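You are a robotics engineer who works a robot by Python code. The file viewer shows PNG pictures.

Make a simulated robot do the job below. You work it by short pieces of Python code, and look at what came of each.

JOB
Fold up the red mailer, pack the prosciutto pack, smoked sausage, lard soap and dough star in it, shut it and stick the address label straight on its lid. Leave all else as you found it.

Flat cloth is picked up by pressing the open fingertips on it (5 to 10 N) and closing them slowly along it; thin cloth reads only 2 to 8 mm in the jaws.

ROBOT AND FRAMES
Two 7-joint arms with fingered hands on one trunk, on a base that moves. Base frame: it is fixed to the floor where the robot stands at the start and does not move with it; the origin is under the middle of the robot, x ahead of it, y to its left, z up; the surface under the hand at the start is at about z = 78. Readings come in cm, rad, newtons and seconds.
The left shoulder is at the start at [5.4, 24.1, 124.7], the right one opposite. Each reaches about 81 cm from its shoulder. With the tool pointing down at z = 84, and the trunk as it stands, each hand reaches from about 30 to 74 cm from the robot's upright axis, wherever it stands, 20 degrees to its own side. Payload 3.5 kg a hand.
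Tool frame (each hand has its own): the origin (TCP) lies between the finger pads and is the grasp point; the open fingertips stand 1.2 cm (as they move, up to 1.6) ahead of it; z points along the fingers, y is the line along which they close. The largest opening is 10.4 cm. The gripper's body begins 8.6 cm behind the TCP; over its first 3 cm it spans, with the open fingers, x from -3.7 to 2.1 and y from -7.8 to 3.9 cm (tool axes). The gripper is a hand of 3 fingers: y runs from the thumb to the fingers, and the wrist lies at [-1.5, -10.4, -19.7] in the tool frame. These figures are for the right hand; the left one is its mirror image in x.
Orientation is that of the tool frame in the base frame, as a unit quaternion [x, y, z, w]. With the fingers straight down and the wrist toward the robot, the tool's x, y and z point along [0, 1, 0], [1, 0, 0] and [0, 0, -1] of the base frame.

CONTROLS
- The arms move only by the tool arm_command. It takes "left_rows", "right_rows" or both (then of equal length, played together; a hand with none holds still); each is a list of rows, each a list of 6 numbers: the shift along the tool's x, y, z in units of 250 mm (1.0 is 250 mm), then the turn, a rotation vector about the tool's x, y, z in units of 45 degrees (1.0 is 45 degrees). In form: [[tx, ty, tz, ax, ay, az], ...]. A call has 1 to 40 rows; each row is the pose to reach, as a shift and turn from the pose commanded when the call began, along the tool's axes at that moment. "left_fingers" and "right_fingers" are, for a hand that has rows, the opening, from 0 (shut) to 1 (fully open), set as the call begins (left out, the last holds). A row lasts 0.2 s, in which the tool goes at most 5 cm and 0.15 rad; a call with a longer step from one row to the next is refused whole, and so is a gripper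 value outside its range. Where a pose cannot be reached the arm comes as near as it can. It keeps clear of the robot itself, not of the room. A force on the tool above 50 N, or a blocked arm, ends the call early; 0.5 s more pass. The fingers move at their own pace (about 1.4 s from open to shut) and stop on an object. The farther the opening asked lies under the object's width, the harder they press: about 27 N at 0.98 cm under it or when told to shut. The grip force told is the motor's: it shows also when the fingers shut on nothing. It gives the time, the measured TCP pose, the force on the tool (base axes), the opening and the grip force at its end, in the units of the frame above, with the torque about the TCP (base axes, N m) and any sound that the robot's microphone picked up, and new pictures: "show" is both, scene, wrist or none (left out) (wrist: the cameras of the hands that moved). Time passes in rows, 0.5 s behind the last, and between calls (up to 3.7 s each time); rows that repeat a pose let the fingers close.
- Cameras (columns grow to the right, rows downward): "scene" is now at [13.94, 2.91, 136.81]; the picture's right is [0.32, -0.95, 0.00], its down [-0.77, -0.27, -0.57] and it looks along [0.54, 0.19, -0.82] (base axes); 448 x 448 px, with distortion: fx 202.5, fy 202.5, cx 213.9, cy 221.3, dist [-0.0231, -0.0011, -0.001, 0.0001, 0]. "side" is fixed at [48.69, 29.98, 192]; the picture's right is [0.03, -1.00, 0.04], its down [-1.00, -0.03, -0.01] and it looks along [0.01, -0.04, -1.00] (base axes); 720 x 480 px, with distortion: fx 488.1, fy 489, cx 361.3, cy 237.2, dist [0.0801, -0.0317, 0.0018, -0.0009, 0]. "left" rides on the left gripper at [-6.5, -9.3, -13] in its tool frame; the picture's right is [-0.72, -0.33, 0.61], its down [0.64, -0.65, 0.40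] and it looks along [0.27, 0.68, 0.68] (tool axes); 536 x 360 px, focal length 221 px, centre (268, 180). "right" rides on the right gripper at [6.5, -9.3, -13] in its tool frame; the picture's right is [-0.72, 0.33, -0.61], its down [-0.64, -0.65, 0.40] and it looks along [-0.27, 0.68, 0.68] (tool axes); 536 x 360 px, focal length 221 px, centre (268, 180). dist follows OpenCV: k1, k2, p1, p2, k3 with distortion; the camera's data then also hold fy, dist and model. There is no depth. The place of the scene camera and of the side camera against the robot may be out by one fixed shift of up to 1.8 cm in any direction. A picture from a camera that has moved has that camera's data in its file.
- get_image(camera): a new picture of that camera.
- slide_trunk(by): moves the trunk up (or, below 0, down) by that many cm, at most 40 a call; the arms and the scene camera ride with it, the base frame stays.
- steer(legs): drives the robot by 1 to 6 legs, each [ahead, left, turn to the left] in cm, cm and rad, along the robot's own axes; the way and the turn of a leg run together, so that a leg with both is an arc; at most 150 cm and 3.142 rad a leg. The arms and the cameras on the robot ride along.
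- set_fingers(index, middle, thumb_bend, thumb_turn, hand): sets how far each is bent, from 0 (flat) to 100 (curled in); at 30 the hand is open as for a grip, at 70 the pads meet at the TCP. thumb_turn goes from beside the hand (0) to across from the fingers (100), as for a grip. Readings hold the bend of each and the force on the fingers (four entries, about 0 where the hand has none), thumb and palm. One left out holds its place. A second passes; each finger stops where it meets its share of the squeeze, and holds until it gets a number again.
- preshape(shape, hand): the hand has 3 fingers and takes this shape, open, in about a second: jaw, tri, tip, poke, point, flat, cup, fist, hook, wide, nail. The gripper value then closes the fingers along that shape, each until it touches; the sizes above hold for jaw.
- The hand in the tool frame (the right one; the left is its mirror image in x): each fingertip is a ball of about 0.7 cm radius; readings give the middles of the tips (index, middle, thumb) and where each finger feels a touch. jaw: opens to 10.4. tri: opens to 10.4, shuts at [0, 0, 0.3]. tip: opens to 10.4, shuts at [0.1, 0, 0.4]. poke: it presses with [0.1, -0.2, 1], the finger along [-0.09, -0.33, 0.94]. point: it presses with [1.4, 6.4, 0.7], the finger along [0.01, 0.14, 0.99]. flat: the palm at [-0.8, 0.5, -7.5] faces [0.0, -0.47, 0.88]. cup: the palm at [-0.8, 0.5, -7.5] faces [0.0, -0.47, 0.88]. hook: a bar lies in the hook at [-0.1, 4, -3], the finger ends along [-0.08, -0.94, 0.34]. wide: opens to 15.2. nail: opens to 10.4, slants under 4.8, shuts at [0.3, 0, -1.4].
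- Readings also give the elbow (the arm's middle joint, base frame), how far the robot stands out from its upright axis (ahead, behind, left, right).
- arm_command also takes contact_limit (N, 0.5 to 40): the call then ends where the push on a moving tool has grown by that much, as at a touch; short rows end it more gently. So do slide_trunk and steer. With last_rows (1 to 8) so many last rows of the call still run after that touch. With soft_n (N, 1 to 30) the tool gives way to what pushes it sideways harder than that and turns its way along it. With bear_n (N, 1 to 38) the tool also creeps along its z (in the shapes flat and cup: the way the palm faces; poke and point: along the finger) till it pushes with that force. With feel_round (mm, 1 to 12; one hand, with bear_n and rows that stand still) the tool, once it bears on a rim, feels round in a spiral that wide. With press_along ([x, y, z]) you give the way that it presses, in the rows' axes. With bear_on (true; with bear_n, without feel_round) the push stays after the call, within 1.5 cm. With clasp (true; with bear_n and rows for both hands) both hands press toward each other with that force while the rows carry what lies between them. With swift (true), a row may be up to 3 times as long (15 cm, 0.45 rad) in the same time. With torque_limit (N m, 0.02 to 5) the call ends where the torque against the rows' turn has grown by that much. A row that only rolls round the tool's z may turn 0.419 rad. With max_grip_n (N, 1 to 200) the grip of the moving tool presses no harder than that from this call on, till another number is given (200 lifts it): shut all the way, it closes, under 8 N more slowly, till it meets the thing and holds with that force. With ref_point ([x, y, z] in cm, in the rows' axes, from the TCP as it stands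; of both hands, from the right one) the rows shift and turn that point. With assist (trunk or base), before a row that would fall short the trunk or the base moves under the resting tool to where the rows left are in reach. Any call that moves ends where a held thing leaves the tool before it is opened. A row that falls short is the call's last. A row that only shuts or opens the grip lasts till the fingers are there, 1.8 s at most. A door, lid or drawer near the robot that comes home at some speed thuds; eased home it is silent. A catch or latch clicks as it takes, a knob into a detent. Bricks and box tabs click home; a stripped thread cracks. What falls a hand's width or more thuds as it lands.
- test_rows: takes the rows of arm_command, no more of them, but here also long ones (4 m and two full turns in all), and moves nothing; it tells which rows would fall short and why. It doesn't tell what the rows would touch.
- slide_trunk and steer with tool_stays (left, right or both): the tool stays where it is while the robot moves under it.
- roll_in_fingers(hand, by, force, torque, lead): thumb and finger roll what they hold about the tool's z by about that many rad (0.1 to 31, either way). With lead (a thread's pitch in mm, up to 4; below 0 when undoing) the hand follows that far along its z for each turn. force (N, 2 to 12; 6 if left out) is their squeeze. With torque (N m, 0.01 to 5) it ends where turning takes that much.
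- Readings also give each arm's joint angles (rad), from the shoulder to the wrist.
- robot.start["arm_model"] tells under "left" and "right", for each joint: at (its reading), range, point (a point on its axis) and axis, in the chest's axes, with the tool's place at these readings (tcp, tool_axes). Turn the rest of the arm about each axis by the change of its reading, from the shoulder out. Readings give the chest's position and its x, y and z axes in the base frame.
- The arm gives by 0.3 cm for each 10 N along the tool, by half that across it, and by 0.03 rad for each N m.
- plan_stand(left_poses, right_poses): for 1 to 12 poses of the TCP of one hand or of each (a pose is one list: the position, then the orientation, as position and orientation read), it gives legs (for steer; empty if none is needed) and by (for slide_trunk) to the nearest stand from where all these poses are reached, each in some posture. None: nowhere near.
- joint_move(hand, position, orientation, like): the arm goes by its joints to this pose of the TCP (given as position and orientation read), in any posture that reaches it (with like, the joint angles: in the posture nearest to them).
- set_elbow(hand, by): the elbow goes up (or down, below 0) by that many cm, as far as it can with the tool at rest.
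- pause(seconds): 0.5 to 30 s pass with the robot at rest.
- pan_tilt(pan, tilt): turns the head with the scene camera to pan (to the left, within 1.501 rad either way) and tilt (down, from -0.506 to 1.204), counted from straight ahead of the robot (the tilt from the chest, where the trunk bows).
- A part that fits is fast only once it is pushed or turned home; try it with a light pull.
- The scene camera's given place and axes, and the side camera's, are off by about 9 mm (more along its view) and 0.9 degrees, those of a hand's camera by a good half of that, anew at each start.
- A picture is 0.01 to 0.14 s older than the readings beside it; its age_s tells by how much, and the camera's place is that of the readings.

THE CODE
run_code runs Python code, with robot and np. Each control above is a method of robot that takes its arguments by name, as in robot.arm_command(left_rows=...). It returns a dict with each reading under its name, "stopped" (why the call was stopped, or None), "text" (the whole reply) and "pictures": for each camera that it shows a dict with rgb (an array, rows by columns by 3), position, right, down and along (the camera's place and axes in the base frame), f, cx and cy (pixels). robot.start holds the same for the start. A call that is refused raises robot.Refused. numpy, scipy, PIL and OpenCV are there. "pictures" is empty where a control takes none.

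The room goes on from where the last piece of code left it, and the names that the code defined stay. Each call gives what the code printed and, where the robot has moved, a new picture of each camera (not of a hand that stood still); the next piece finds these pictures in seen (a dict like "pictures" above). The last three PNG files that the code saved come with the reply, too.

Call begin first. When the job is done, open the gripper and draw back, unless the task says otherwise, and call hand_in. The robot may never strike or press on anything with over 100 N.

Request:
begin()

```text
The code runs in /workdir/runs/start0.
t: 0.0
left_position: [29.81, 40.74, 98.74]
left_orientation: [0.707, 0.707, -0.001, 0.001]
left_force: [0.4, 0.0, 0.0]
left_wrist_torque: [0.01, 0.01, 0.01]
left_width: 10.38
left_gripper_force: 0.1
left_shape: jaw
left_bend: [30.0, 30.0, 30.0, 97.0]
left_finger forces: [0.1, 0.0, 0.0, 0.0, 0.0, 0.0]
left_fingertips: [[-0.54, 5.83, 0.24], [1.02, 5.92, 0.33], [-0.04, -5.9, 0.17]]
left_joint angles: [-0.611, 0.766, 0.834, 2.499, 0.998, -1.368, 0.244]
left_elbow: [-5.94, 46.65, 107.95]
right_position: [46.85, 1.14, 107.66]
right_orientation: [0.707, 0.707, 0.0, 0.0]
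right_force: [0.1, 0.5, 0.1]
right_wrist_torque: [0.0, 0.0, -0.03]
right_width: 10.37
right_gripper_force: 0.2
right_shape: jaw
right_bend: [30.0, 30.0, 30.0, 97.0]
right_finger forces: [0.1, 0.0, 0.0, 0.1, 0.0, 0.1]
right_fingertips: [[0.59, 5.8, 0.28], [-1.11, 5.86, 0.41], [-0.02, -5.83, 0.23]]
right_joint angles: [1.356, 0.155, -1.166, 1.873, 0.667, -1.925, 1.337]
right_elbow: [34.67, -26.0, 116.71]
trunk travel left (down, up): [-34.3, 41.1]
robot x, y, heading: [0.06, 0.38, 0.003]
stands out: [54.4, 24.0, 53.7, 32.6]
chest position: [3.39, -0.1, 124.93]
chest axes: [[0.9954, 0.0, -0.0954], [0.0, 1.0, 0.0], [0.0954, 0.0, 0.9954]]
head pan, tilt: [0.33, 0.96]
at 0 s; pictures: scene, right, left, side
```

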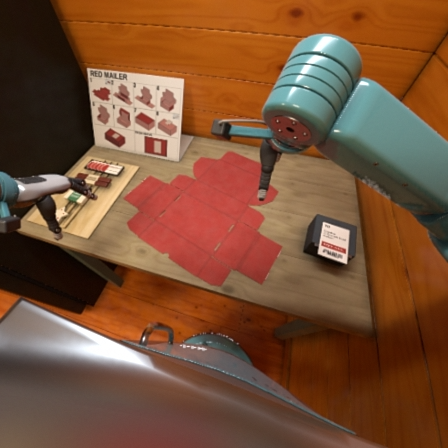

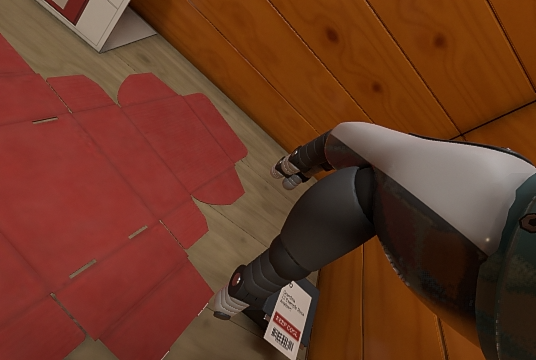

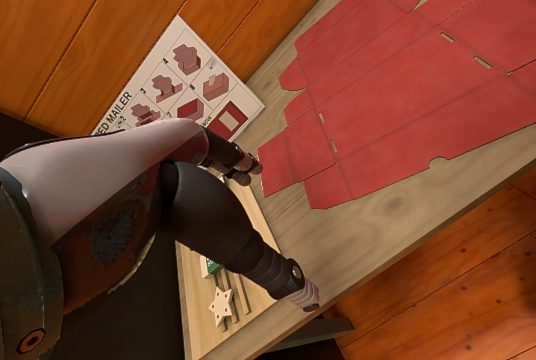

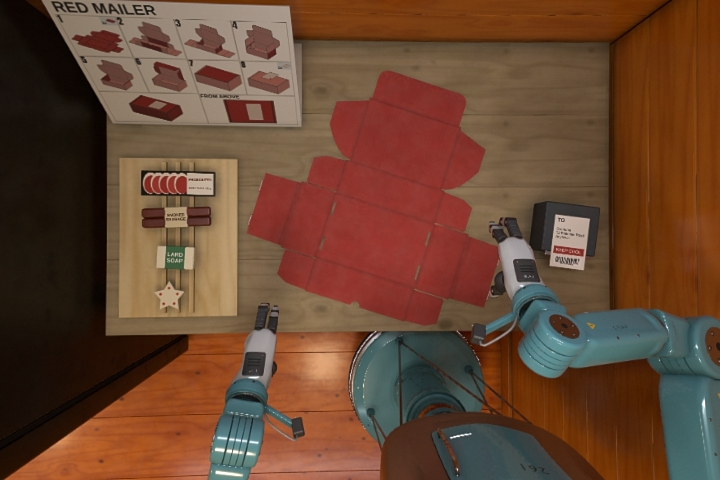

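```python
import cv2, json
from PIL import Image
print(robot.start.keys())
P=robot.start['pictures']
for k,v in P.items():
    print(k,{a:(b if a!='rgb' else b.shape) for a,b in v.items()})
print(robot.start['arm_model'])
def crop(img,x0,y0,x1,y1,s,name):
    c=cv2.resize(np.ascontiguousarray(img[y0:y1,x0:x1]),None,fx=s,fy=s,interpolation=cv2.INTER_CUBIC)
    Image.fromarray(c).save(name)
crop(P['side']['rgb'],30,0,320,140,5,'card.png')
crop(P['side']['rgb'],230,50,530,340,4,'blank.png')
crop(P['scene']['rgb'],70,55,200,175,8,'card2.png')
```

```text
dict_keys(['stopped', 'text', 't', 'left_position', 'left_orientation', 'left_force', 'left_wrist_torque', 'left_width', 'left_gripper_force', 'left_shape', 'left_bend', 'left_finger forces', 'left_fingertips', 'left_joint angles', 'left_elbow', 'right_position', 'right_orientation', 'right_force', 'right_wrist_torque', 'right_width', 'right_gripper_force', 'right_shape', 'right_bend', 'right_finger forces', 'right_fingertips', 'right_joint angles', 'right_elbow', 'trunk travel left (down, up)', 'robot x, y, heading', 'stands out', 'chest position', 'chest axes', 'head pan, tilt', 'pictures', 'arm_model'])
scene {'position': array([ 13.94,   2.91, 136.81]), 'right': array([ 0.3239, -0.9461,  0.    ]), 'down': array([-0.7745, -0.2652, -0.5743]), 'along': array([ 0.5433,  0.186 , -0.8187]), 'f': 202.5, 'cx': 213.9, 'cy': 221.3, 'fy': 202.5, 'dist': array([-0.0231, -0.0011, -0.001 ,  0.0001,  0.    ]), 'model': 'radial', 'age_s': 0.096, 'rgb': (448, 448, 3)}
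right {'position': array([ 37.5 ,   7.59, 120.62]), 'right': array([ 0.325 , -0.7193,  0.6139]), 'down': array([-0.6539, -0.6399, -0.4037]), 'along': array([ 0.6832, -0.2703, -0.6784]), 'f': 221.0, 'cx': 268.0, 'cy': 180.0, 'age_s': 0.1, 'rgb': (360, 536, 3)}
left {'position': array([ 20.59,  34.36, 111.68]), 'right': array([-0.3255, -0.7194, -0.6135]), 'down': array([-0.6539,  0.64  , -0.4035]), 'along': array([ 0.683 ,  0.2699, -0.6788]), 'f': 221.0, 'cx': 268.0, 'cy': 180.0, 'age_s': 0.102, 'rgb': (360, 536, 3)}
side {'position': array([ 48.69,  29.98, 192.  ]), 'right': array([ 0.0338, -0.9985,  0.0422]), 'down': array([-0.9994, -0.0342, -0.0082]), 'along': array([ 0.0096, -0.0419, -0.9991]), 'f': 488.1, 'cx': 361.3, 'cy': 237.2, 'fy': 489.0, 'dist': array([ 0.0801, -0.0317,  0.0018, -0.0009,  0.    ]), 'model': 'radial', 'age_s': 0.11, 'rgb': (480, 720, 3)}
{'left': {'at': [-0.61121, 0.76655, 0.83357, 2.50018, 0.9992, -1.36816, 0.24382], 'range': [[-1.15192, 2.96706], [-0.40143, 2.56563], [-2.56563, 2.56563], [0.03491, 2.51327], [-2.86234, 2.86234], [-2.00713, 2.00713], [-3.00197, 3.00197]], 'point': [[2.0, 17.35, 0.0], [2.0, 24.05, 0.0], [-1.74, 30.33, -5.34], [-8.04, 46.5, -17.69], [0.65, 46.82, -14.23], [16.5, 42.34, -4.89], [20.21, 42.34, -8.94]], 'axis': [[0.0, -1.0, 0.0], [0.819, 0.0, -0.5739], [0.4134, -0.6936, 0.5899], [0.3388, -0.4842, -0.8067], [-0.8369, 0.2367, -0.4935], [-0.1782, -0.9704, -0.1631], [-0.6753, 0.0001, 0.7375]], 'slides': [False, False, False, False, False, False, False], 'tcp': [28.78, 40.82, -23.52], 'tool_axes': [[0.0001, 1.0, 0.0], [0.9954, -0.0001, 0.0955], [0.0955, 0.0, -0.9954]]}, 'right': {'at': [1.35664, 0.15586, -1.16518, 1.87221, 0.66706, -1.9244, 1.33727], 'range': [[-1.15192, 2.96706], [-0.40143, 2.56563], [-2.56563, 2.56563],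 [0.03491, 2.51327], [-2.86234, 2.86234], [-2.00713, 2.00713], [-3.00197, 3.00197]], 'point': [[2.0, -17.35, 0.0], [2.0, -24.05, 0.0], [10.73, -25.46, -1.9], [31.76, -26.12, -5.31], [33.94, -17.64, -2.0], [32.55, -0.36, 5.6], [36.26, -0.36, 1.54]], 'axis': [[0.0, -1.0, 0.0], [-0.2125, 0.0, -0.9772], [0.9653, -0.1552, -0.2099], [0.1354, -0.3898, 0.9109], [-0.0734, 0.9129, 0.4016], [0.7176, -0.2313, 0.6569], [0.6751, -0.0005, -0.7377]], 'slides': [False, False, False, False, False, False, False], 'tcp': [44.83, 1.14, -13.04], 'tool_axes': [[0.0002, 1.0, -0.0004], [0.9955, -0.0002, 0.0952], [0.0952, -0.0004, -0.9955]]}}
at 0 s; pictures: card.png, blank.png, card2.png
```

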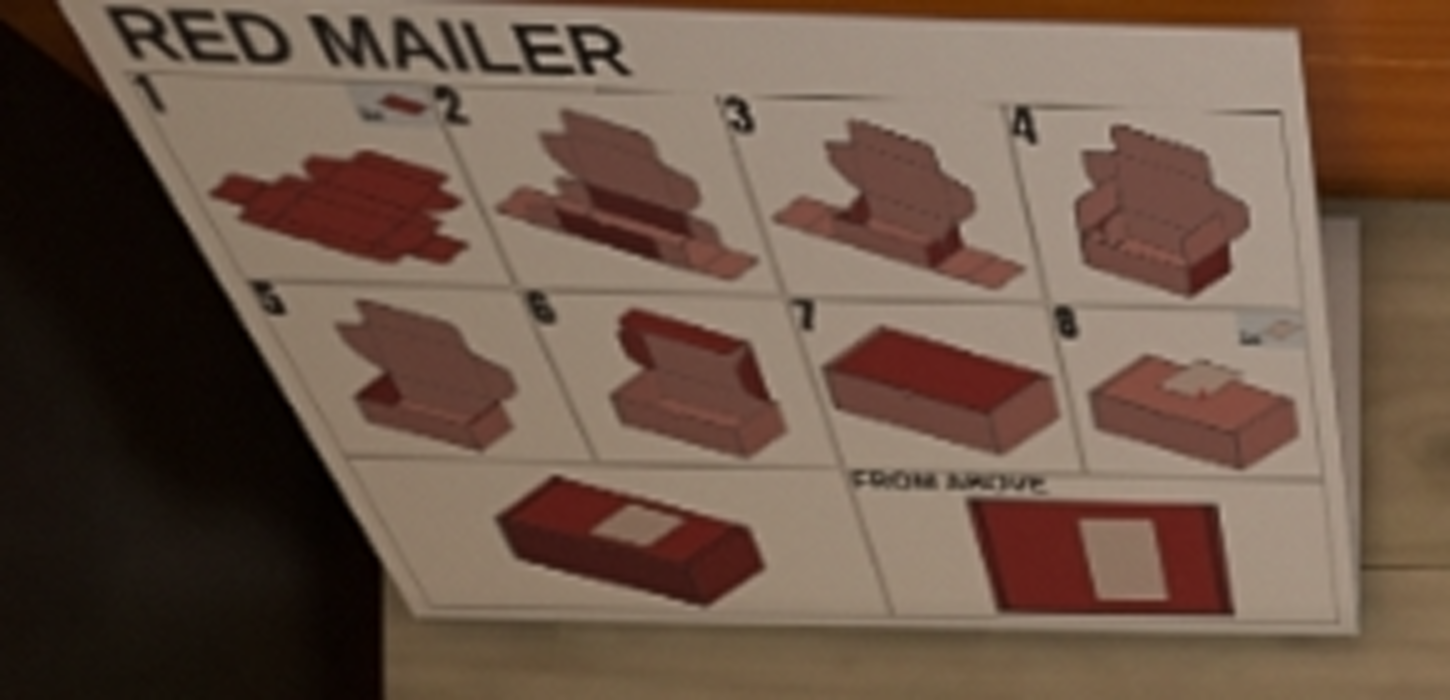

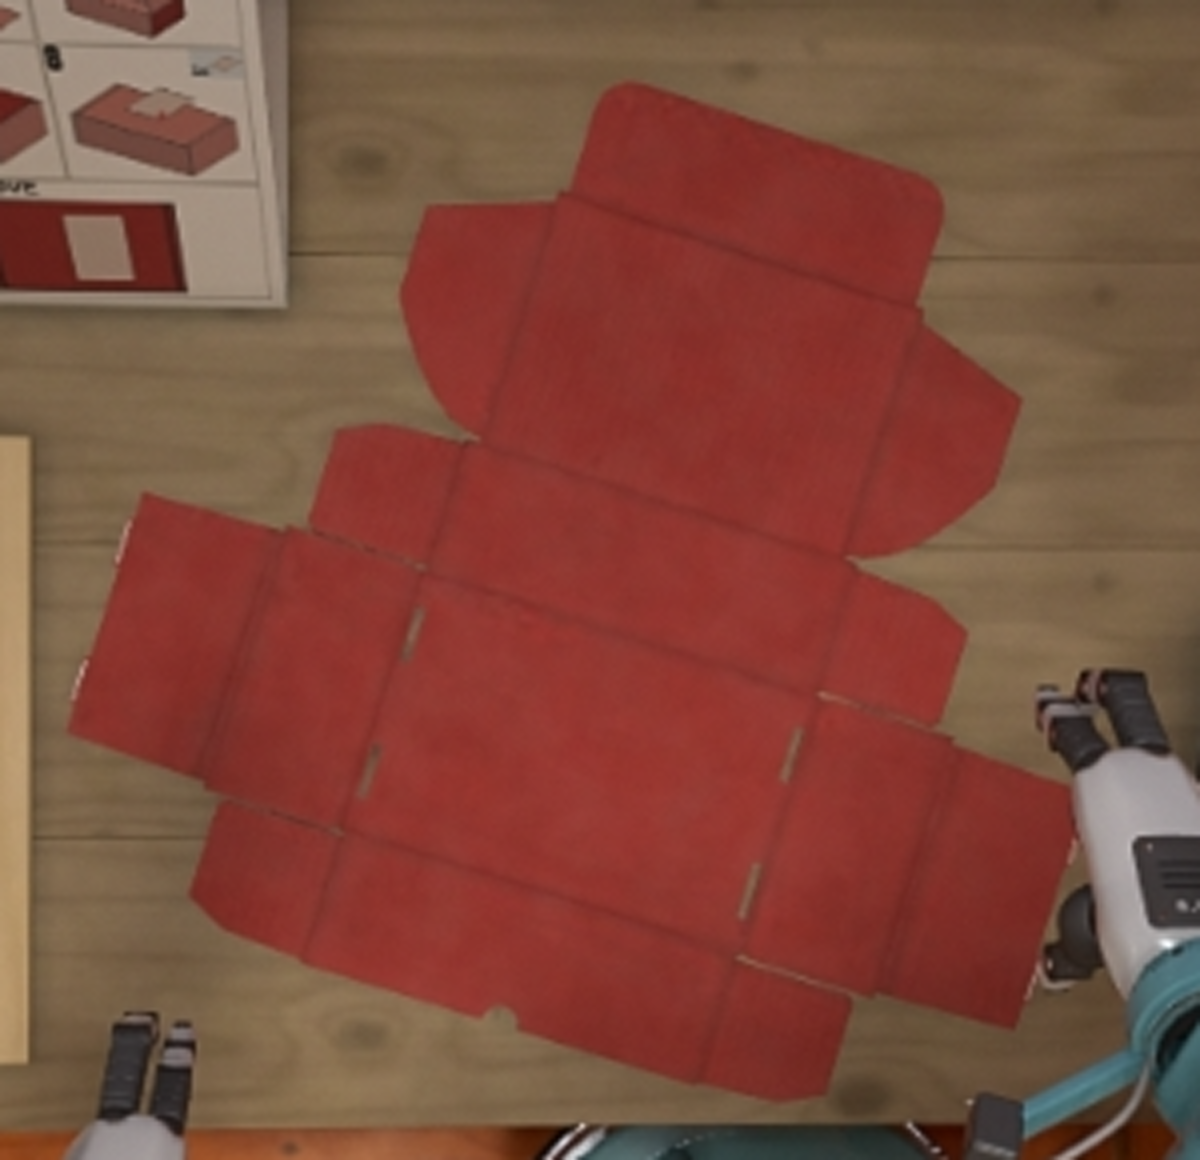

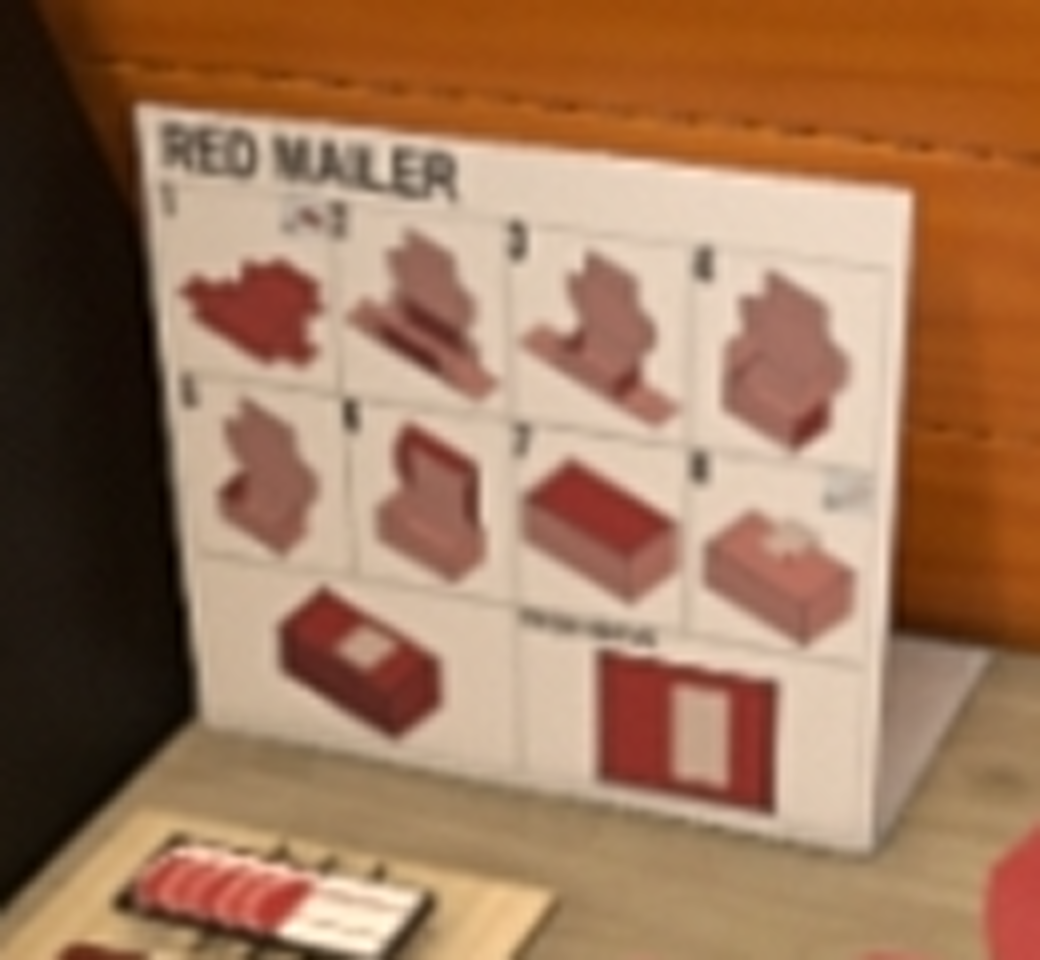

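```python
from scipy.spatial.transform import Rotation as Rot, Slerp
np.set_printoptions(precision=2,suppress=True,linewidth=160)
A=np.array
def unit(v):
    v=A(v,float); return v/np.linalg.norm(v)
last=dict(robot.start)
cmd={}
def meas(h,r=None):
    r=r or last
    return A(r[h+'_position'],float), Rot.from_quat(r[h+'_orientation']).as_matrix()
def sync(h=None):
    for k in ([h] if h else ['left','right']): cmd[k]=meas(k)
sync()
def upd(r):
    global last
    for k,v in r.items():
        last[k]=v
    return r
def undist(c,uv):
    uv=np.atleast_2d(A(uv,float))
    K=A([[c['f'],0,c['cx']],[0,c.get('fy',c['f']),c['cy']],[0,0,1.]])
    d=A(c.get('dist',np.zeros(5)),float)
    return cv2.undistortPoints(uv.reshape(-1,1,2),K,d).reshape(-1,2)
def rays(c,uv):
    n=undist(c,uv)
    return n[:,:1]*A(c['right'])+n[:,1:]*A(c['down'])+A(c['along'])
def onz(c,uv,z):
    d=rays(c,uv); p=A(c['position'])
    return p+d*((z-p[2])/d[:,2:])
def proj(c,X):
    X=np.atleast_2d(A(X,float))-A(c['position'])
    x=X@A(c['right']); y=X@A(c['down']); z=X@A(c['along'])
    x=x/z;y=y/z
    k1,k2,p1,p2,k3=A(c.get('dist',np.zeros(5)),float)
    r2=x*x+y*y; f=1+k1*r2+k2*r2**2+k3*r2**3
    xd=x*f+2*p1*x*y+p2*(r2+2*x*x); yd=y*f+p1*(r2+2*y*y)+2*p2*x*y
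    return np.c_[c['f']*xd+c['cx'],c.get('fy',c['f'])*yd+c['cy']]
S0=P['side']
pts4={'bBL':(425,572),'bBR':(818,695),'bFR':(740,957),'bFL':(343,832),'backTL':(470,440),'backTR':(852,560),'lidTL':(560,192),'lidTR':(922,310),
'frontL':(303,962),'frontR':(700,1084),'inLB':(143,492),'inLF':(68,733),'inRF':(1016,1029),'sideLB':(288,527),'sideLF':(205,785),'sideRB':(952,738),'sideRF':(875,995),'tuckL':(620,82),'tuckR':(940,185)}
for k,(u,v) in pts4.items():
    uv=((u+.5)/4-.5+230,(v+.5)/4-.5+50)
    print(k,onz(S0,uv,78.2)[0])
for k,uv in {'tabFL':(106,335),'tabFR':(610,326),'tabBR':(610,42),'tabB':(303,42),'cardR':(302,127),'pros':(178,183),'saus':(177,217),'soap':(176,257),'star':(169,296),'label':(569,242),'boardFR':(237,316),'boardBR':(237,159)}.items(): print(k,onz(S0,uv,78)[0])
crop(P['side']['rgb'],110,150,250,325,6,'a.png')
crop(P['side']['rgb'],510,185,620,285,8,'b.png')
crop(P['left']['rgb'],230,0,536,230,4,'c.png')
```

```text
bBL [59.94 31.48 78.2 ]
bBR [53.61  8.23 78.2 ]
bFR [38.16 12.33 78.2 ]
bFL [44.69 35.71 78.2 ]
backTL [67.71 29.12 78.2 ]
backTR [61.58  6.49 78.2 ]
lidTL [82.29 24.36 78.2 ]
lidTR [76.34  2.9  78.2 ]
frontL [37.13 37.74 78.2 ]
frontR [30.73 14.44 78.2 ]
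inLB [63.9  47.84 78.2 ]
inLF [49.88 51.62 78.2 ]
inRF [34.51 -3.99 78.2 ]
sideLB [62.23 39.49 78.2 ]
sideLF [47.15 43.73 78.2 ]
sideRB [51.37  0.26 78.2 ]
sideRF [36.21  4.34 78.2 ]
tuckL [88.78 21.08 78.2 ]
tuckR [83.64  2.12 78.2 ]
tabFL [26.1  81.48 78.  ]
tabFR [ 31.12 -33.7   78.  ]
tabBR [ 97.39 -31.46  78.  ]
tabB [94.29 40.16 78.  ]
cardR [74.83 39.82 78.  ]
pros [60.7  67.36 78.  ]
saus [52.97 67.31 78.  ]
soap [43.88 67.19 78.  ]
star [35.03 68.34 78.  ]
label [ 50.37 -23.69  78.  ]
boardFR [30.81 53.08 78.  ]
boardBR [66.77 54.4  78.  ]
at 0 s; pictures: a.png, b.png, c.png
```

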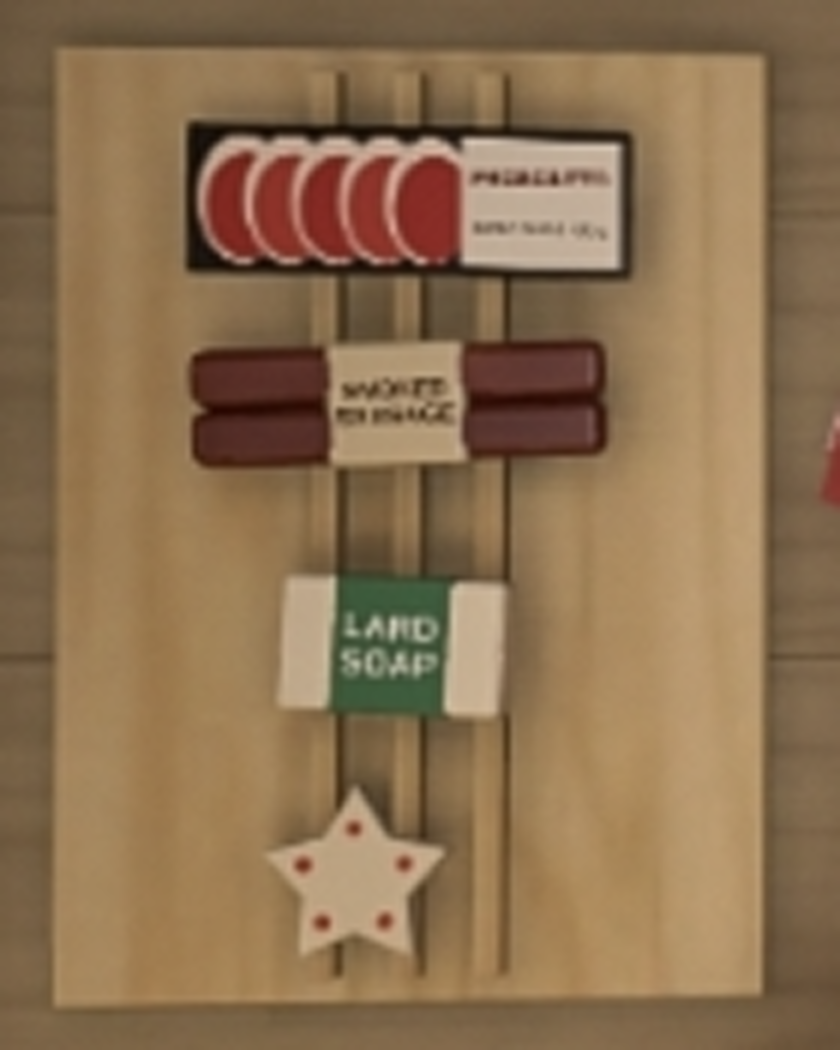

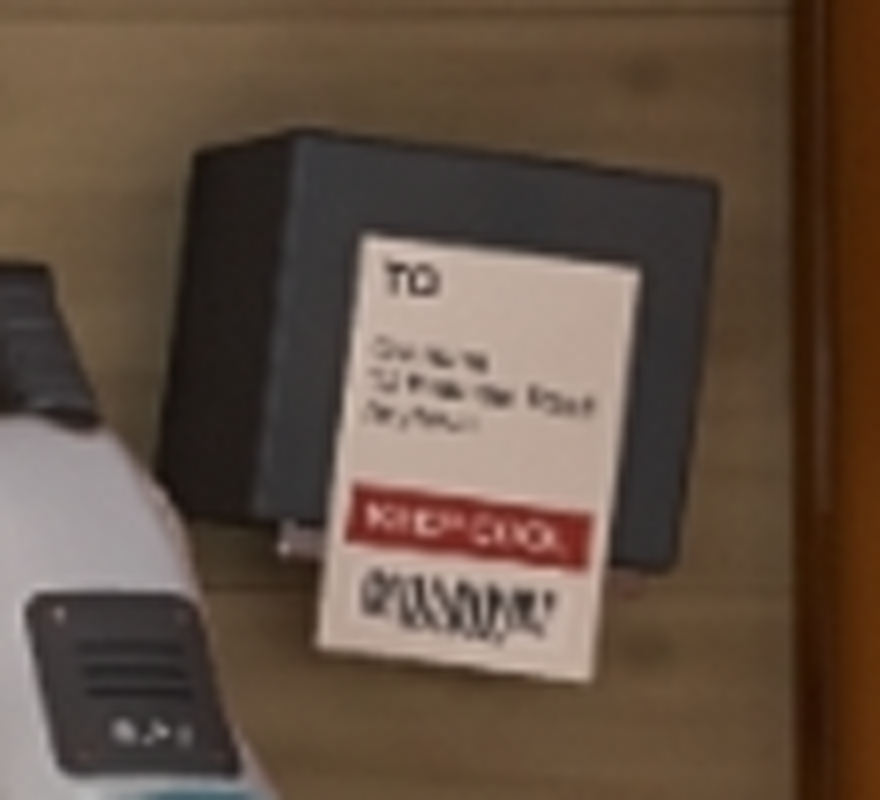

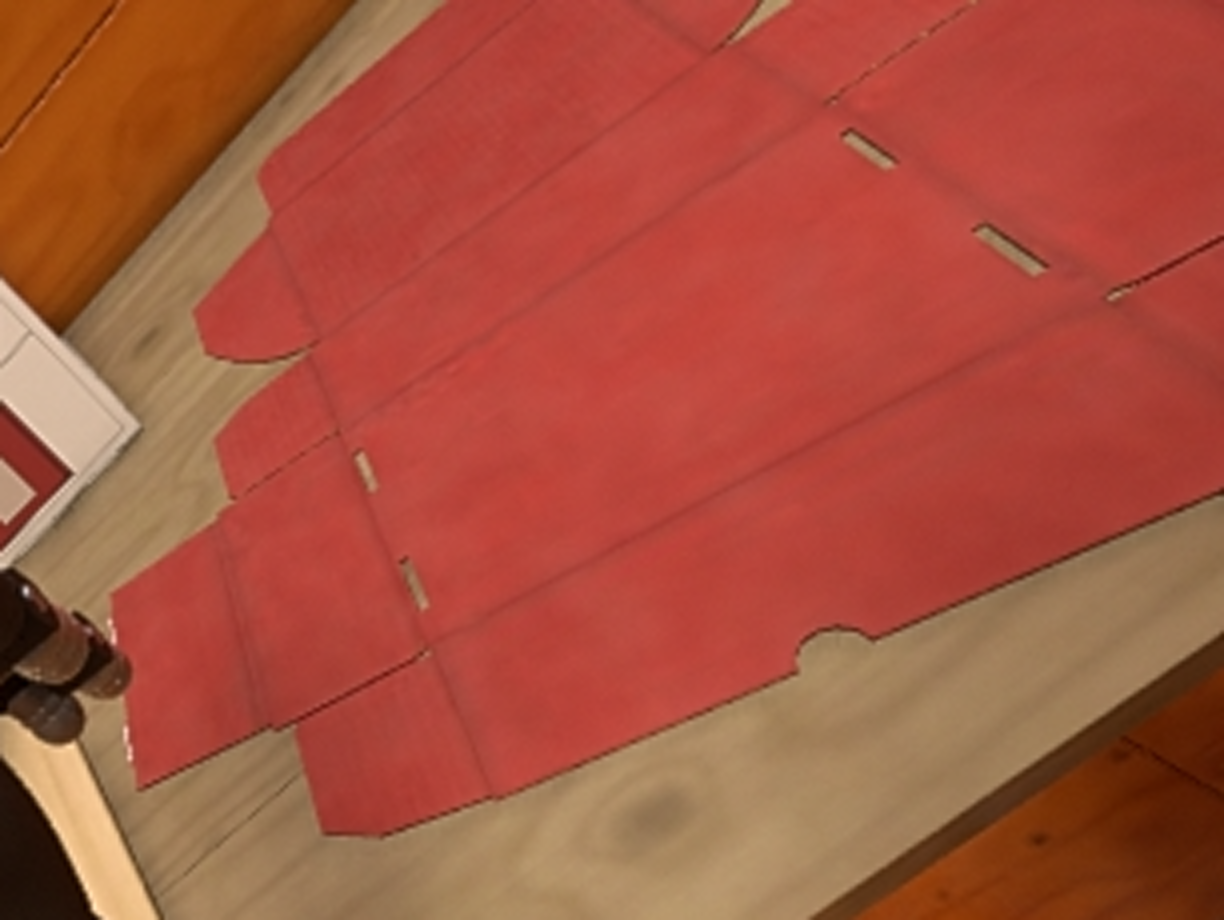

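```python
RD=A([[0,1,0],[1,0,0],[0,0,-1.]]).T
def Rz(d): return Rot.from_euler('z',d,degrees=True).as_matrix()
def Rax(ax,d): return Rot.from_rotvec(unit(ax)*np.radians(d)).as_matrix()
def frame(z,y):
    z=unit(z); y=A(y,float); y=unit(y-z*(y@z)); return np.c_[np.cross(y,z),y,z]
def ang(R1,R2): return Rot.from_matrix(R1.T@R2).magnitude()
def interp(a,b,t):
    rv=Rot.from_matrix(a[1].T@b[1]).as_rotvec()
    return a[0]+(b[0]-a[0])*t, a[1]@Rot.from_rotvec(rv*t).as_matrix()
def torows(h,poses,base=None):
    p0,R0=base or cmd[h]
    return [list(map(float,np.r_[R0.T@(p-p0)/25,Rot.from_matrix(R0.T@R).as_rotvec()/(np.pi/4)])) for p,R in poses]
def fill(h,wps):
    out=[];prev=cmd[h]
    for w in wps:
        if isinstance(w,tuple) and len(w)==2:
            p,R=w
        else: p,R=w,None
        p=prev[0] if p is None else A(p,float); R=prev[1] if R is None else R
        out.append((p,R)); prev=(p,R)
    return out
def brief(r,hs=('left','right')):
    s='t=%.1f'%r['t']
    if r.get('stopped'): s+=' STOP:'+str(r['stopped'])
    for h in hs:
        s+=' | %s p=%s F=%s w=%.2f ff=%s'%(h[0].upper(),A(r[h+'_position']),A(r[h+'_force']),r[h+'_width'],A(r[h+'_finger forces']))
        e=np.linalg.norm(meas(h,r)[0]-cmd[h][0]); ea=ang(meas(h,r)[1],cmd[h][1])
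        if e>.3 or ea>.03: s+=' ERR %.2f/%.3f'%(e,ea)
    for k in r:
        if 'sound' in k or 'heard' in k: s+=' %s=%s'%(k,r[k])
    print(s)
KNOWN=set(robot.start.keys())
def extra(r):
    for l in r['text'].split('\n'):
        k=l.split(':')[0]
        if k not in KNOWN and l.strip() and not l.startswith('at '): print('   >',l)
def plan(L,R,step,astep):
    W={h:fill(h,w) for h,w in (('left',L),('right',R)) if w is not None}
    n=max(len(w) for w in W.values())
    for h in W:
        while len(W[h])<n: W[h].append(W[h][-1])
    out={h:[] for h in W}; prev={h:cmd[h] for h in W}
    for i in range(n):
        k=max(max(1,int(np.ceil(max(np.linalg.norm(W[h][i][0]-prev[h][0])/step,ang(W[h][i][1],prev[h][1])/astep)-1e-6))) for h in W)
        for h in W:
            out[h]+=[interp(prev[h],W[h][i],(j+1)/k) for j in range(k)]
            prev[h]=W[h][i]
    return out
def go(L=None,R=None,step=3.0,astep=0.12,lf=None,rf=None,quiet=False,hold=0,**kw):
    out=plan(L,R,step,astep)
    for h in out: out[h]+=[out[h][-1]]*hold
    N=len(next(iter(out.values())))
    for s in range(0,N,40):
        args=dict(kw)
        for h in out: args[h+'_rows']=torows(h,out[h][s:s+40])
        if lf is not None and s==0: args['left_fingers']=lf
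        if rf is not None and s==0: args['right_fingers']=rf
        r=upd(robot.arm_command(**args))
        for h in out: cmd[h]=out[h][s:s+40][-1]
        if not quiet or r['stopped']: brief(r,list(out)); 
        extra(r)
        for h in out:
            if r['stopped'] or 'bear_n' in kw or 'soft_n' in kw or (np.linalg.norm(r[h+'_force'])<1.5 and np.linalg.norm(meas(h)[0]-cmd[h][0])>0.3): sync(h)
        if r['stopped']: break
    return r
def test(L=None,R=None,step=12,astep=0.5):
    out=plan(L,R,step,astep)
    r=robot.test_rows(**{h+'_rows':torows(h,out[h]) for h in out})
    print(r['text']); return r
def pic(c):
    r=robot.get_image(camera=c); return r['pictures'][c]
CAMS={}
for h in ('left','right'):
    p,R=meas(h,robot.start); c=P[h]
    CAMS[h]=(R.T@(c['position']-p), R.T@np.c_[c['right'],c['down'],c['along']])
print(CAMS)
def campose(h,pos,target,up=(0,0,1),roll=0):
    al=unit(A(target,float)-A(pos,float)); rt=unit(np.cross(al,up)); dn=np.cross(al,rt)
    Rc=np.c_[rt,dn,al]@Rz(roll)
    R=Rot.from_matrix(Rc@CAMS[h][1].T).as_matrix()
    return A(pos,float)-R@CAMS[h][0],R
R1=Rax([0,1,0],-30)@Rz(10)@RD
test(L=[([40,50,112],R1),([55,62,112],R1)])
```

```text
{'left': (array([ -6.42,  -9.22, -12.92]), array([[-0.72,  0.64,  0.27],
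       [-0.33, -0.65,  0.68],
       [ 0.62,  0.4 ,  0.68]])), 'right': (array([  6.45,  -9.35, -12.96]), array([[-0.72, -0.64, -0.27],
       [ 0.33, -0.65,  0.68],
       [-0.61,  0.4 ,  0.68]]))}
every row is in reach
left fingertips at the last pose, as now bent (base frame): [[60.2, 62.4, 114.7], [60.1, 64.1, 114.5], [50.1, 61.0, 109.0]]
at 0 s; pictures: scene, side
```

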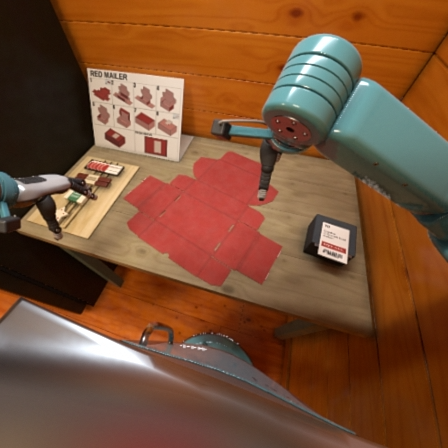

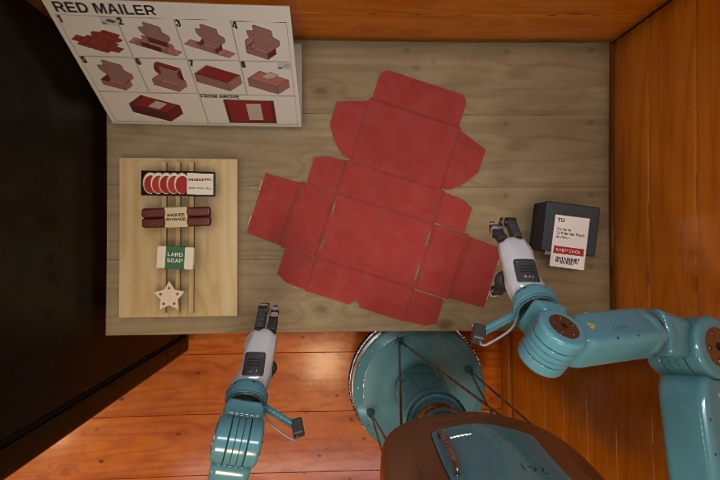

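```python
R1=Rax([0,1,0],-25)@Rz(15)@RD
r=go(L=[([38,48,108],R1),([60,68,108],R1)])
print(r['left_elbow'],r['left_joint angles'])
c=pic('left'); VIEWS=[('left',c,meas('left'))]
# rectify to upright virtual camera
def virt(c,along,f=700,W=1200,H=900,up=(0,0,1),name=None):
    al=unit(along); rt=unit(np.cross(al,up)); dn=np.cross(al,rt)
    u,v=np.meshgrid(np.arange(W),np.arange(H))
    d=((u-W/2)/f)[...,None]*rt+((v-H/2)/f)[...,None]*dn+al
    uv=proj(c,d.reshape(-1,3)+A(c['position'])).reshape(H,W,2).astype(np.float32)
    im=cv2.remap(c['rgb'],uv[...,0],uv[...,1],cv2.INTER_CUBIC)
    if name: Image.fromarray(im).save(name)
    return im
virt(c,A([80,58,90])-c['position'],f=900,name='a.png');
```

```text
t=3.5 | L p=[ 59.97  67.92 108.26] F=[ 0.5  0.2 -0.5] w=10.39 ff=[0.  0.  0.1 0.  0.  0.1]
   > left joints allow a turn about the tool's z of: [0.175, -1.571]
[20.85, 48.9, 117.29] [1.052, 0.995, -0.188, 0.716, 1.225, -0.848, -0.464]
at 4 s; pictures: scene, left, side, a.png
```

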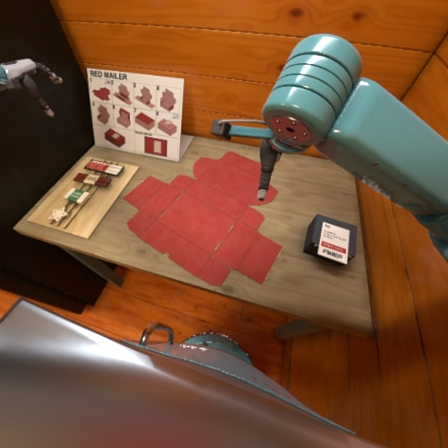

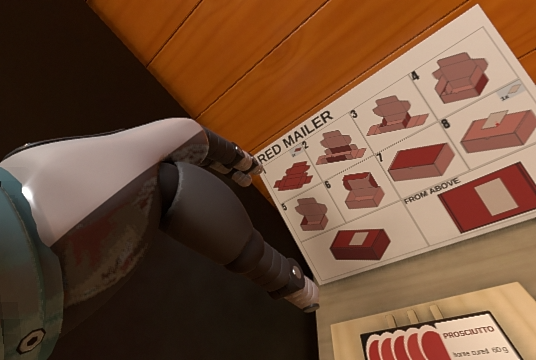

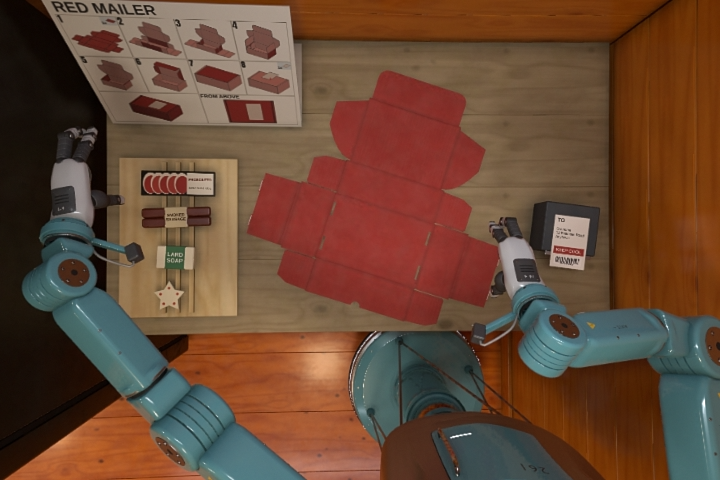

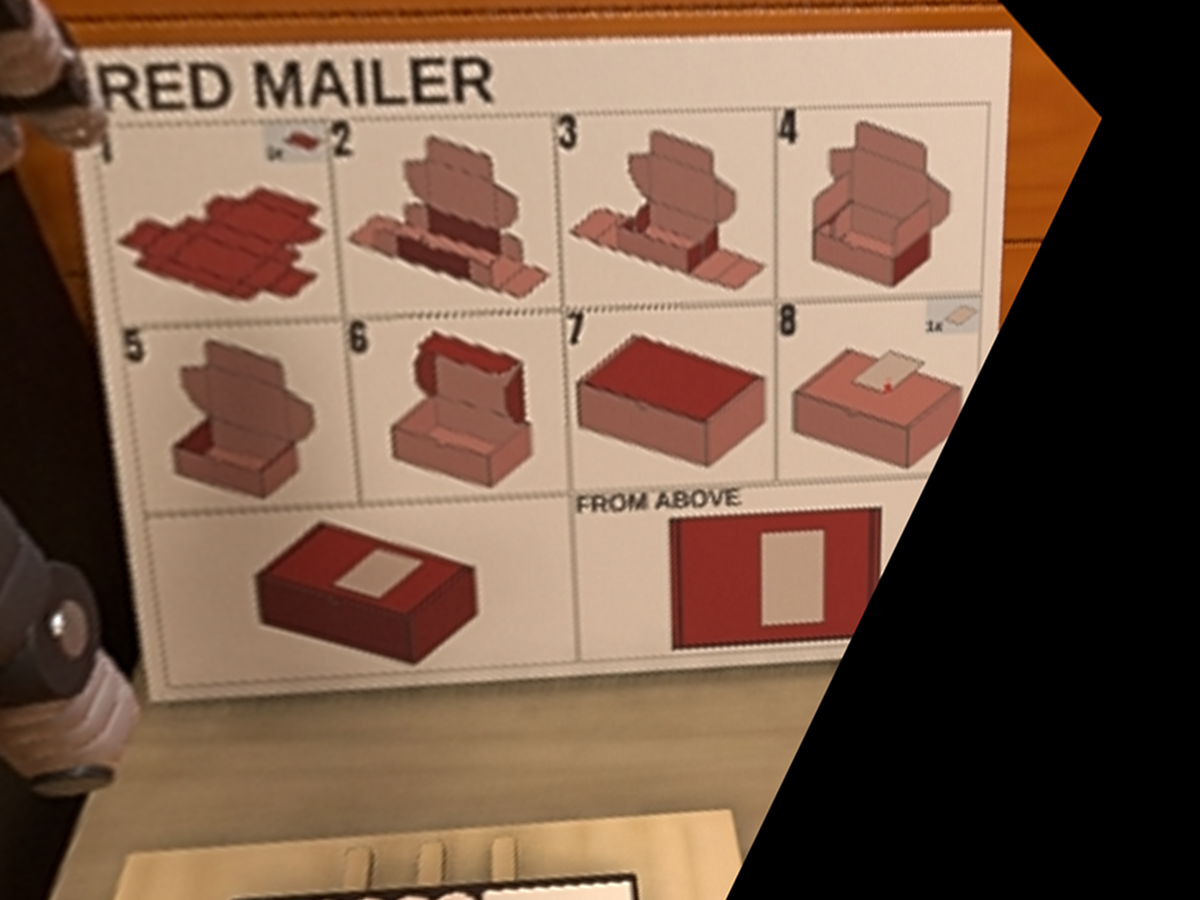

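```python
R1=Rax([0,1,0],-25)@Rz(0)@RD
r=go(L=[([60,64,108],R1)])
c=pic('left'); VIEWS.append(('left',c,meas('left')))
virt(c,A([77,52,85])-c['position'],f=1800,name='a.png');
r=go(L=[([45,40,108],RD),([42,22,105],RD)],R=[([44,-8,108],RD),([42,-18,105],RD)])
print(r['left_elbow'],r['right_elbow'],r['stands out'])
r=upd(robot.steer(legs=[[0,19,0]])); sync(); print(r['text'])
r=upd(robot.pan_tilt(pan=0,tilt=0.96))
```

```text
t=4.5 | L p=[ 60.05  63.97 108.15] F=[ 0.2 -0.9  1. ] w=10.39 ff=[0.2 0.  0.  0.1 0.  0.1]
   > left joints allow a turn about the tool's z of: [0.175, -2.094]
t=7.1 STOP:stopped in row 7 (right hand): the arm was blocked; the commanded pose is now the measured one | L p=[ 52.24  51.89 108.02] F=[0.6 0.8 0.6] w=10.39 ff=[0.  0.1 0.1 0.  0.  0.1] ERR 31.74/0.217 | R p=[ 44.9   -1.86 107.67] F=[ 0.6 -0.4  0.2] w=10.37 ff=[0.  0.  0.  0.1 0.1 0. ] ERR 16.61/0.008
   > left joints allow a turn about the tool's z of: [1.571, -2.967]
   > right joints allow a turn about the tool's z of: [2.094, -4.014]
   > the right forearm leant on something, up to 43 N
   > hardest press of base, trunk or arm so far: 38 N
   > stops so far: 1
   > stopped in row 7 (right hand): the arm was blocked; the commanded pose is now the measured one
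[10.82, 52.9, 117.66] [34.46, -29.81, 118.96] [59.5, 24.0, 60.4, 36.5]
t: 8.9
left_position: [52.32, 70.47, 107.91]
left_orientation: [0.701, 0.705, 0.077, 0.076]
left_force: [-0.1, 0.3, 0.2]
left_wrist_torque: [-0.01, 0.01, 0.04]
left_width: 10.39
left_gripper_force: 0.0
left_shape: jaw
left_bend: [30.0, 30.0, 30.0, 97.0]
left_finger forces: [0.0, 0.0, 0.1, 0.0, 0.1, 0.1]
left_fingertips: [[-0.54, 5.83, 0.24], [1.02, 5.92, 0.33], [-0.04, -5.9, 0.17]]
left_joint angles: [0.424, 1.292, -0.061, 1.649, 1.227, -1.004, 0.113]
left_elbow: [11.02, 71.78, 117.63]
right_position: [44.81, 16.79, 107.79]
right_orientation: [0.705, 0.709, 0.0, -0.003]
right_force: [0.4, 0.4, -0.3]
right_wrist_torque: [-0.04, -0.02, 0.0]
right_width: 10.37
right_gripper_force: 0.1
right_shape: jaw
right_bend: [30.0, 30.0, 30.0, 97.0]
right_finger forces: [0.0, 0.0, 0.0, 0.0, 0.0, 0.1]
right_fingertips: [[0.59, 5.8, 0.28], [-1.11, 5.86, 0.41], [-0.02, -5.83, 0.23]]
right_joint angles: [1.44, 0.295, -1.248, 2.021, 0.803, -1.885, 1.454]
right_elbow: [34.46, -11.3, 119.06]
trunk travel left (down, up): [-34.3, 41.1]
robot x, y, heading: [-0.02, 18.57, 0.002]
stands out: [59.5, 24.0, 60.4, 36.4]
chest position: [3.33, 18.6, 124.98]
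chest axes: [[0.9954, 0.0012, -0.0953], [-0.0012, 1.0, -0.0004], [0.0953, 0.0005, 0.9954]]
head pan, tilt: [0.33, 0.96]
hardest press of base, trunk or arm so far: 38 N
stops so far: 1
at 10 s; hardest press of base, trunk or arm so far: 38 N; pictures: scene, right, left, side, a.png
```

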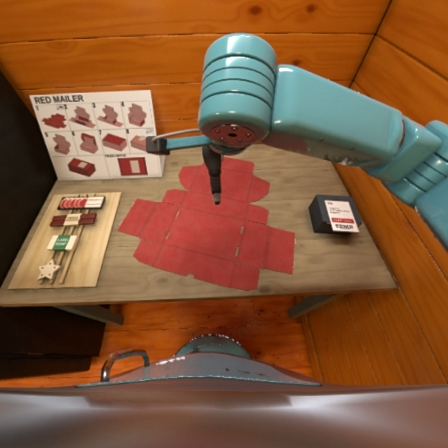

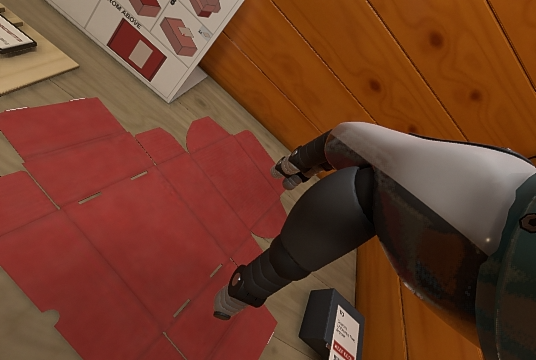

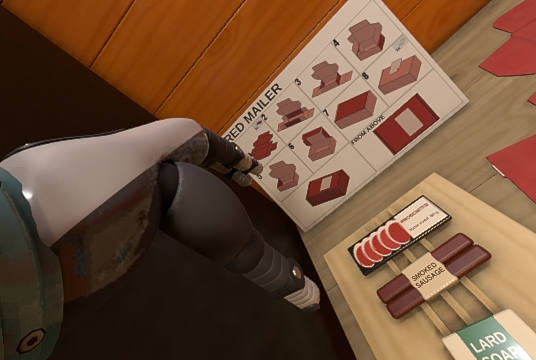

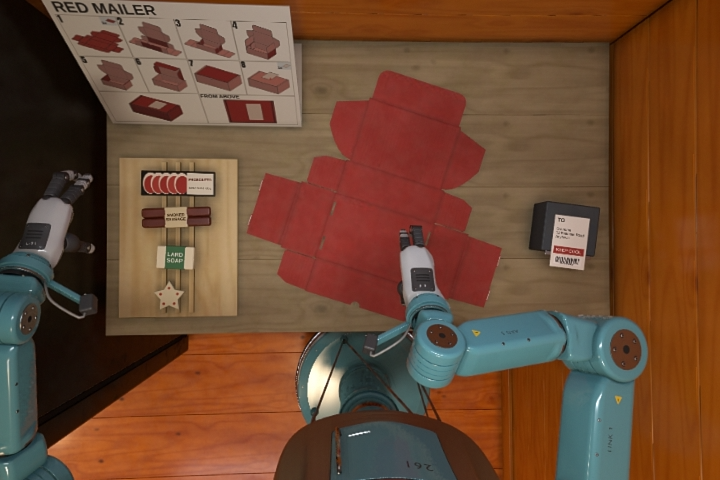

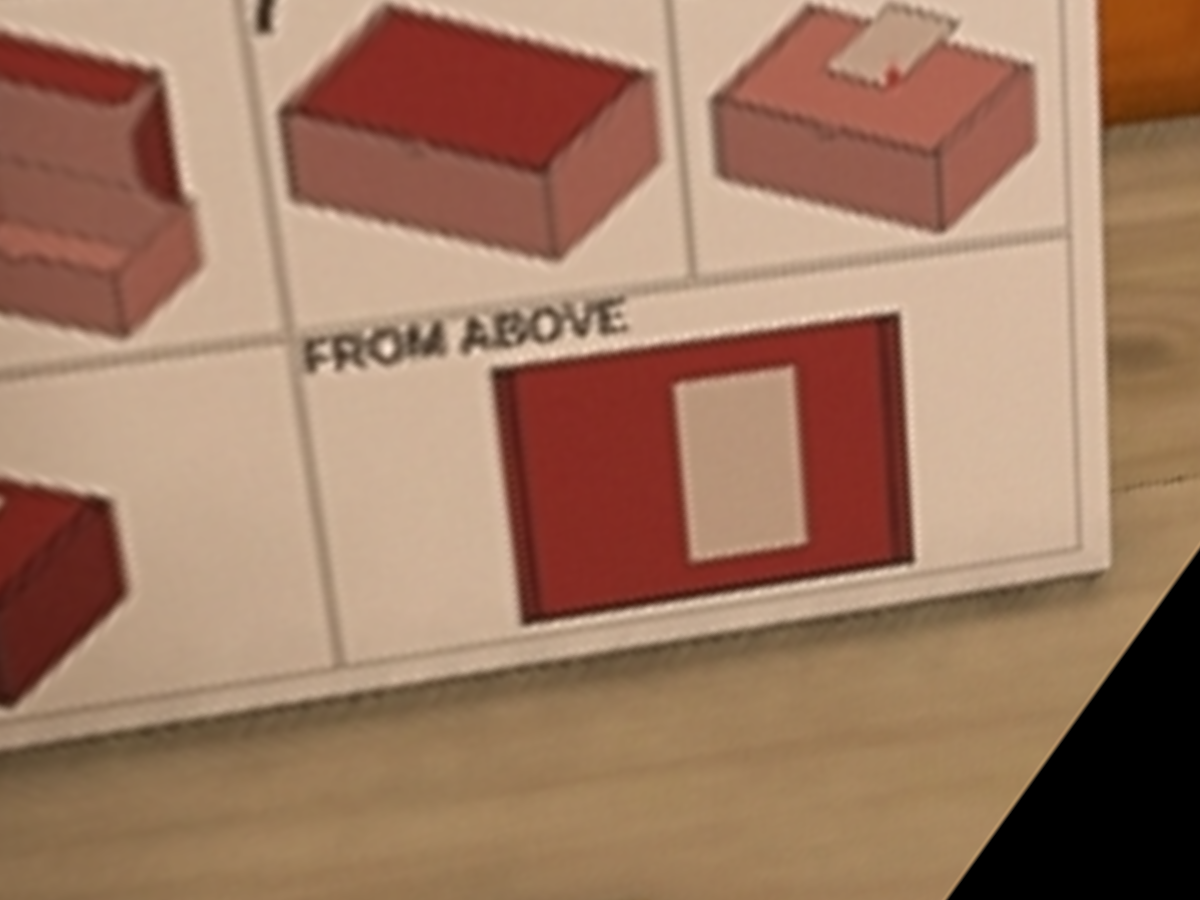

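```python
KNOWN|={'hardest press of base, trunk or arm so far','stops so far',"left joints allow a turn about the tool's z of","right joints allow a turn about the tool's z of"}
class Stop(Exception): pass
def clear():
    y=last['robot x, y, heading'][1]; so=last['stands out']
    return 81.3-(y+so[2]), (y-so[3])+36.2
def go(L=None,R=None,step=3.0,astep=0.12,lf=None,rf=None,quiet=False,hold=0,chunk=40,ok=False,**kw):
    out=plan(L,R,step,astep)
    for h in out: out[h]+=[out[h][-1]]*hold
    N=len(next(iter(out.values())))
    cl0=clear()
    for s in range(0,N,chunk):
        args=dict(kw)
        for h in out: args[h+'_rows']=torows(h,out[h][s:s+chunk])
        if lf is not None and s==0: args['left_fingers']=lf
        if rf is not None and s==0: args['right_fingers']=rf
        r=upd(robot.arm_command(**args))
        for h in out: cmd[h]=out[h][s:s+chunk][-1]
        fin=s+chunk>=N
        if (not quiet and fin) or r['stopped']: brief(r,list(out)); 
        if fin or r['stopped']: extra(r)
        bad=False
        for h in out:
            far=np.linalg.norm(meas(h)[0]-cmd[h][0])>0.8 or ang(meas(h)[1],cmd[h][1])>0.08
            if far and not ('bear_n' in kw or 'soft_n' in kw or r['stopped']) and np.linalg.norm(r[h+'_force'])<5: bad=True; brief(r,list(out)); extra(r)
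            if r['stopped'] or 'bear_n' in kw or 'soft_n' in kw or (far and np.linalg.norm(r[h+'_force'])<5): sync(h)
        if r['stopped']:
            if ok or 'contact_limit' in kw: break
            raise Stop(r['stopped'])
        if bad and not ok: raise Stop('fell short')
        cl=clear()
        if any(cl[i]<5 and cl[i]<cl0[i]-0.3 for i in (0,1)): 
            print('elbows',r['left_elbow'],r['right_elbow']); raise Stop('clearance %s'%(cl,))
    return r
def state():
    for h in ('left','right'):
        p,R=meas(h); print(h,p,'z',R[:,2],'y',R[:,1],'elb',last[h+'_elbow'],'q',last[h+'_joint angles'],last[h+'_shape'],last[h+'_width'])
    print('clear',A(clear()),'chest',last['chest position'])
r=go(L=[([52.3,64,108],None)],chunk=2); state()
r=go(L=[([50,50,106],RD)],chunk=2); state()
```

```text
t=11.5 | L p=[ 52.13  63.98 108.23] F=[0.4 0.5 0.5] w=10.39 ff=[0.  0.1 0.  0.  0.  0. ]
left [ 52.13  63.98 108.23] z [ 0.22  0.   -0.98] y [0.98 0.01 0.22] elb [11.83, 71.58, 116.36] q [0.478, 1.248, -0.129, 1.852, 1.059, -1.087, 0.353] jaw 10.39
right [ 44.82  16.77 107.78] z [-0.  0. -1.] y [ 1.    0.01 -0.  ] elb [34.44, -11.4, 119.19] q [1.44, 0.295, -1.248, 2.021, 0.803, -1.885, 1.454] jaw 10.37
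clear [ 3.28 18.32] chest [3.34, 18.58, 124.98]
t=14.1 | L p=[ 50.02  50.13 105.89] F=[-0.5  0.6  0.7] w=10.39 ff=[0.1 0.1 0.  0.1 0.  0. ]
left [ 50.02  50.13 105.89] z [ 0.01  0.01 -1.  ] y [1.   0.   0.01] elb [20.15, 66.26, 112.67] q [0.829, 0.939, -0.457, 2.04, 0.857, -1.592, 0.639] jaw 10.39
right [ 44.79  16.82 107.79] z [-0.  0. -1.] y [ 1.    0.01 -0.  ] elb [34.44, -11.4, 119.19] q [1.44, 0.295, -1.248, 2.021, 0.803, -1.885, 1.454] jaw 10.37
clear [ 7.18 18.32] chest [3.31, 18.63, 124.98]
at 14 s; hardest press of base, trunk or arm so far: 38 N; pictures: scene, left, side
```

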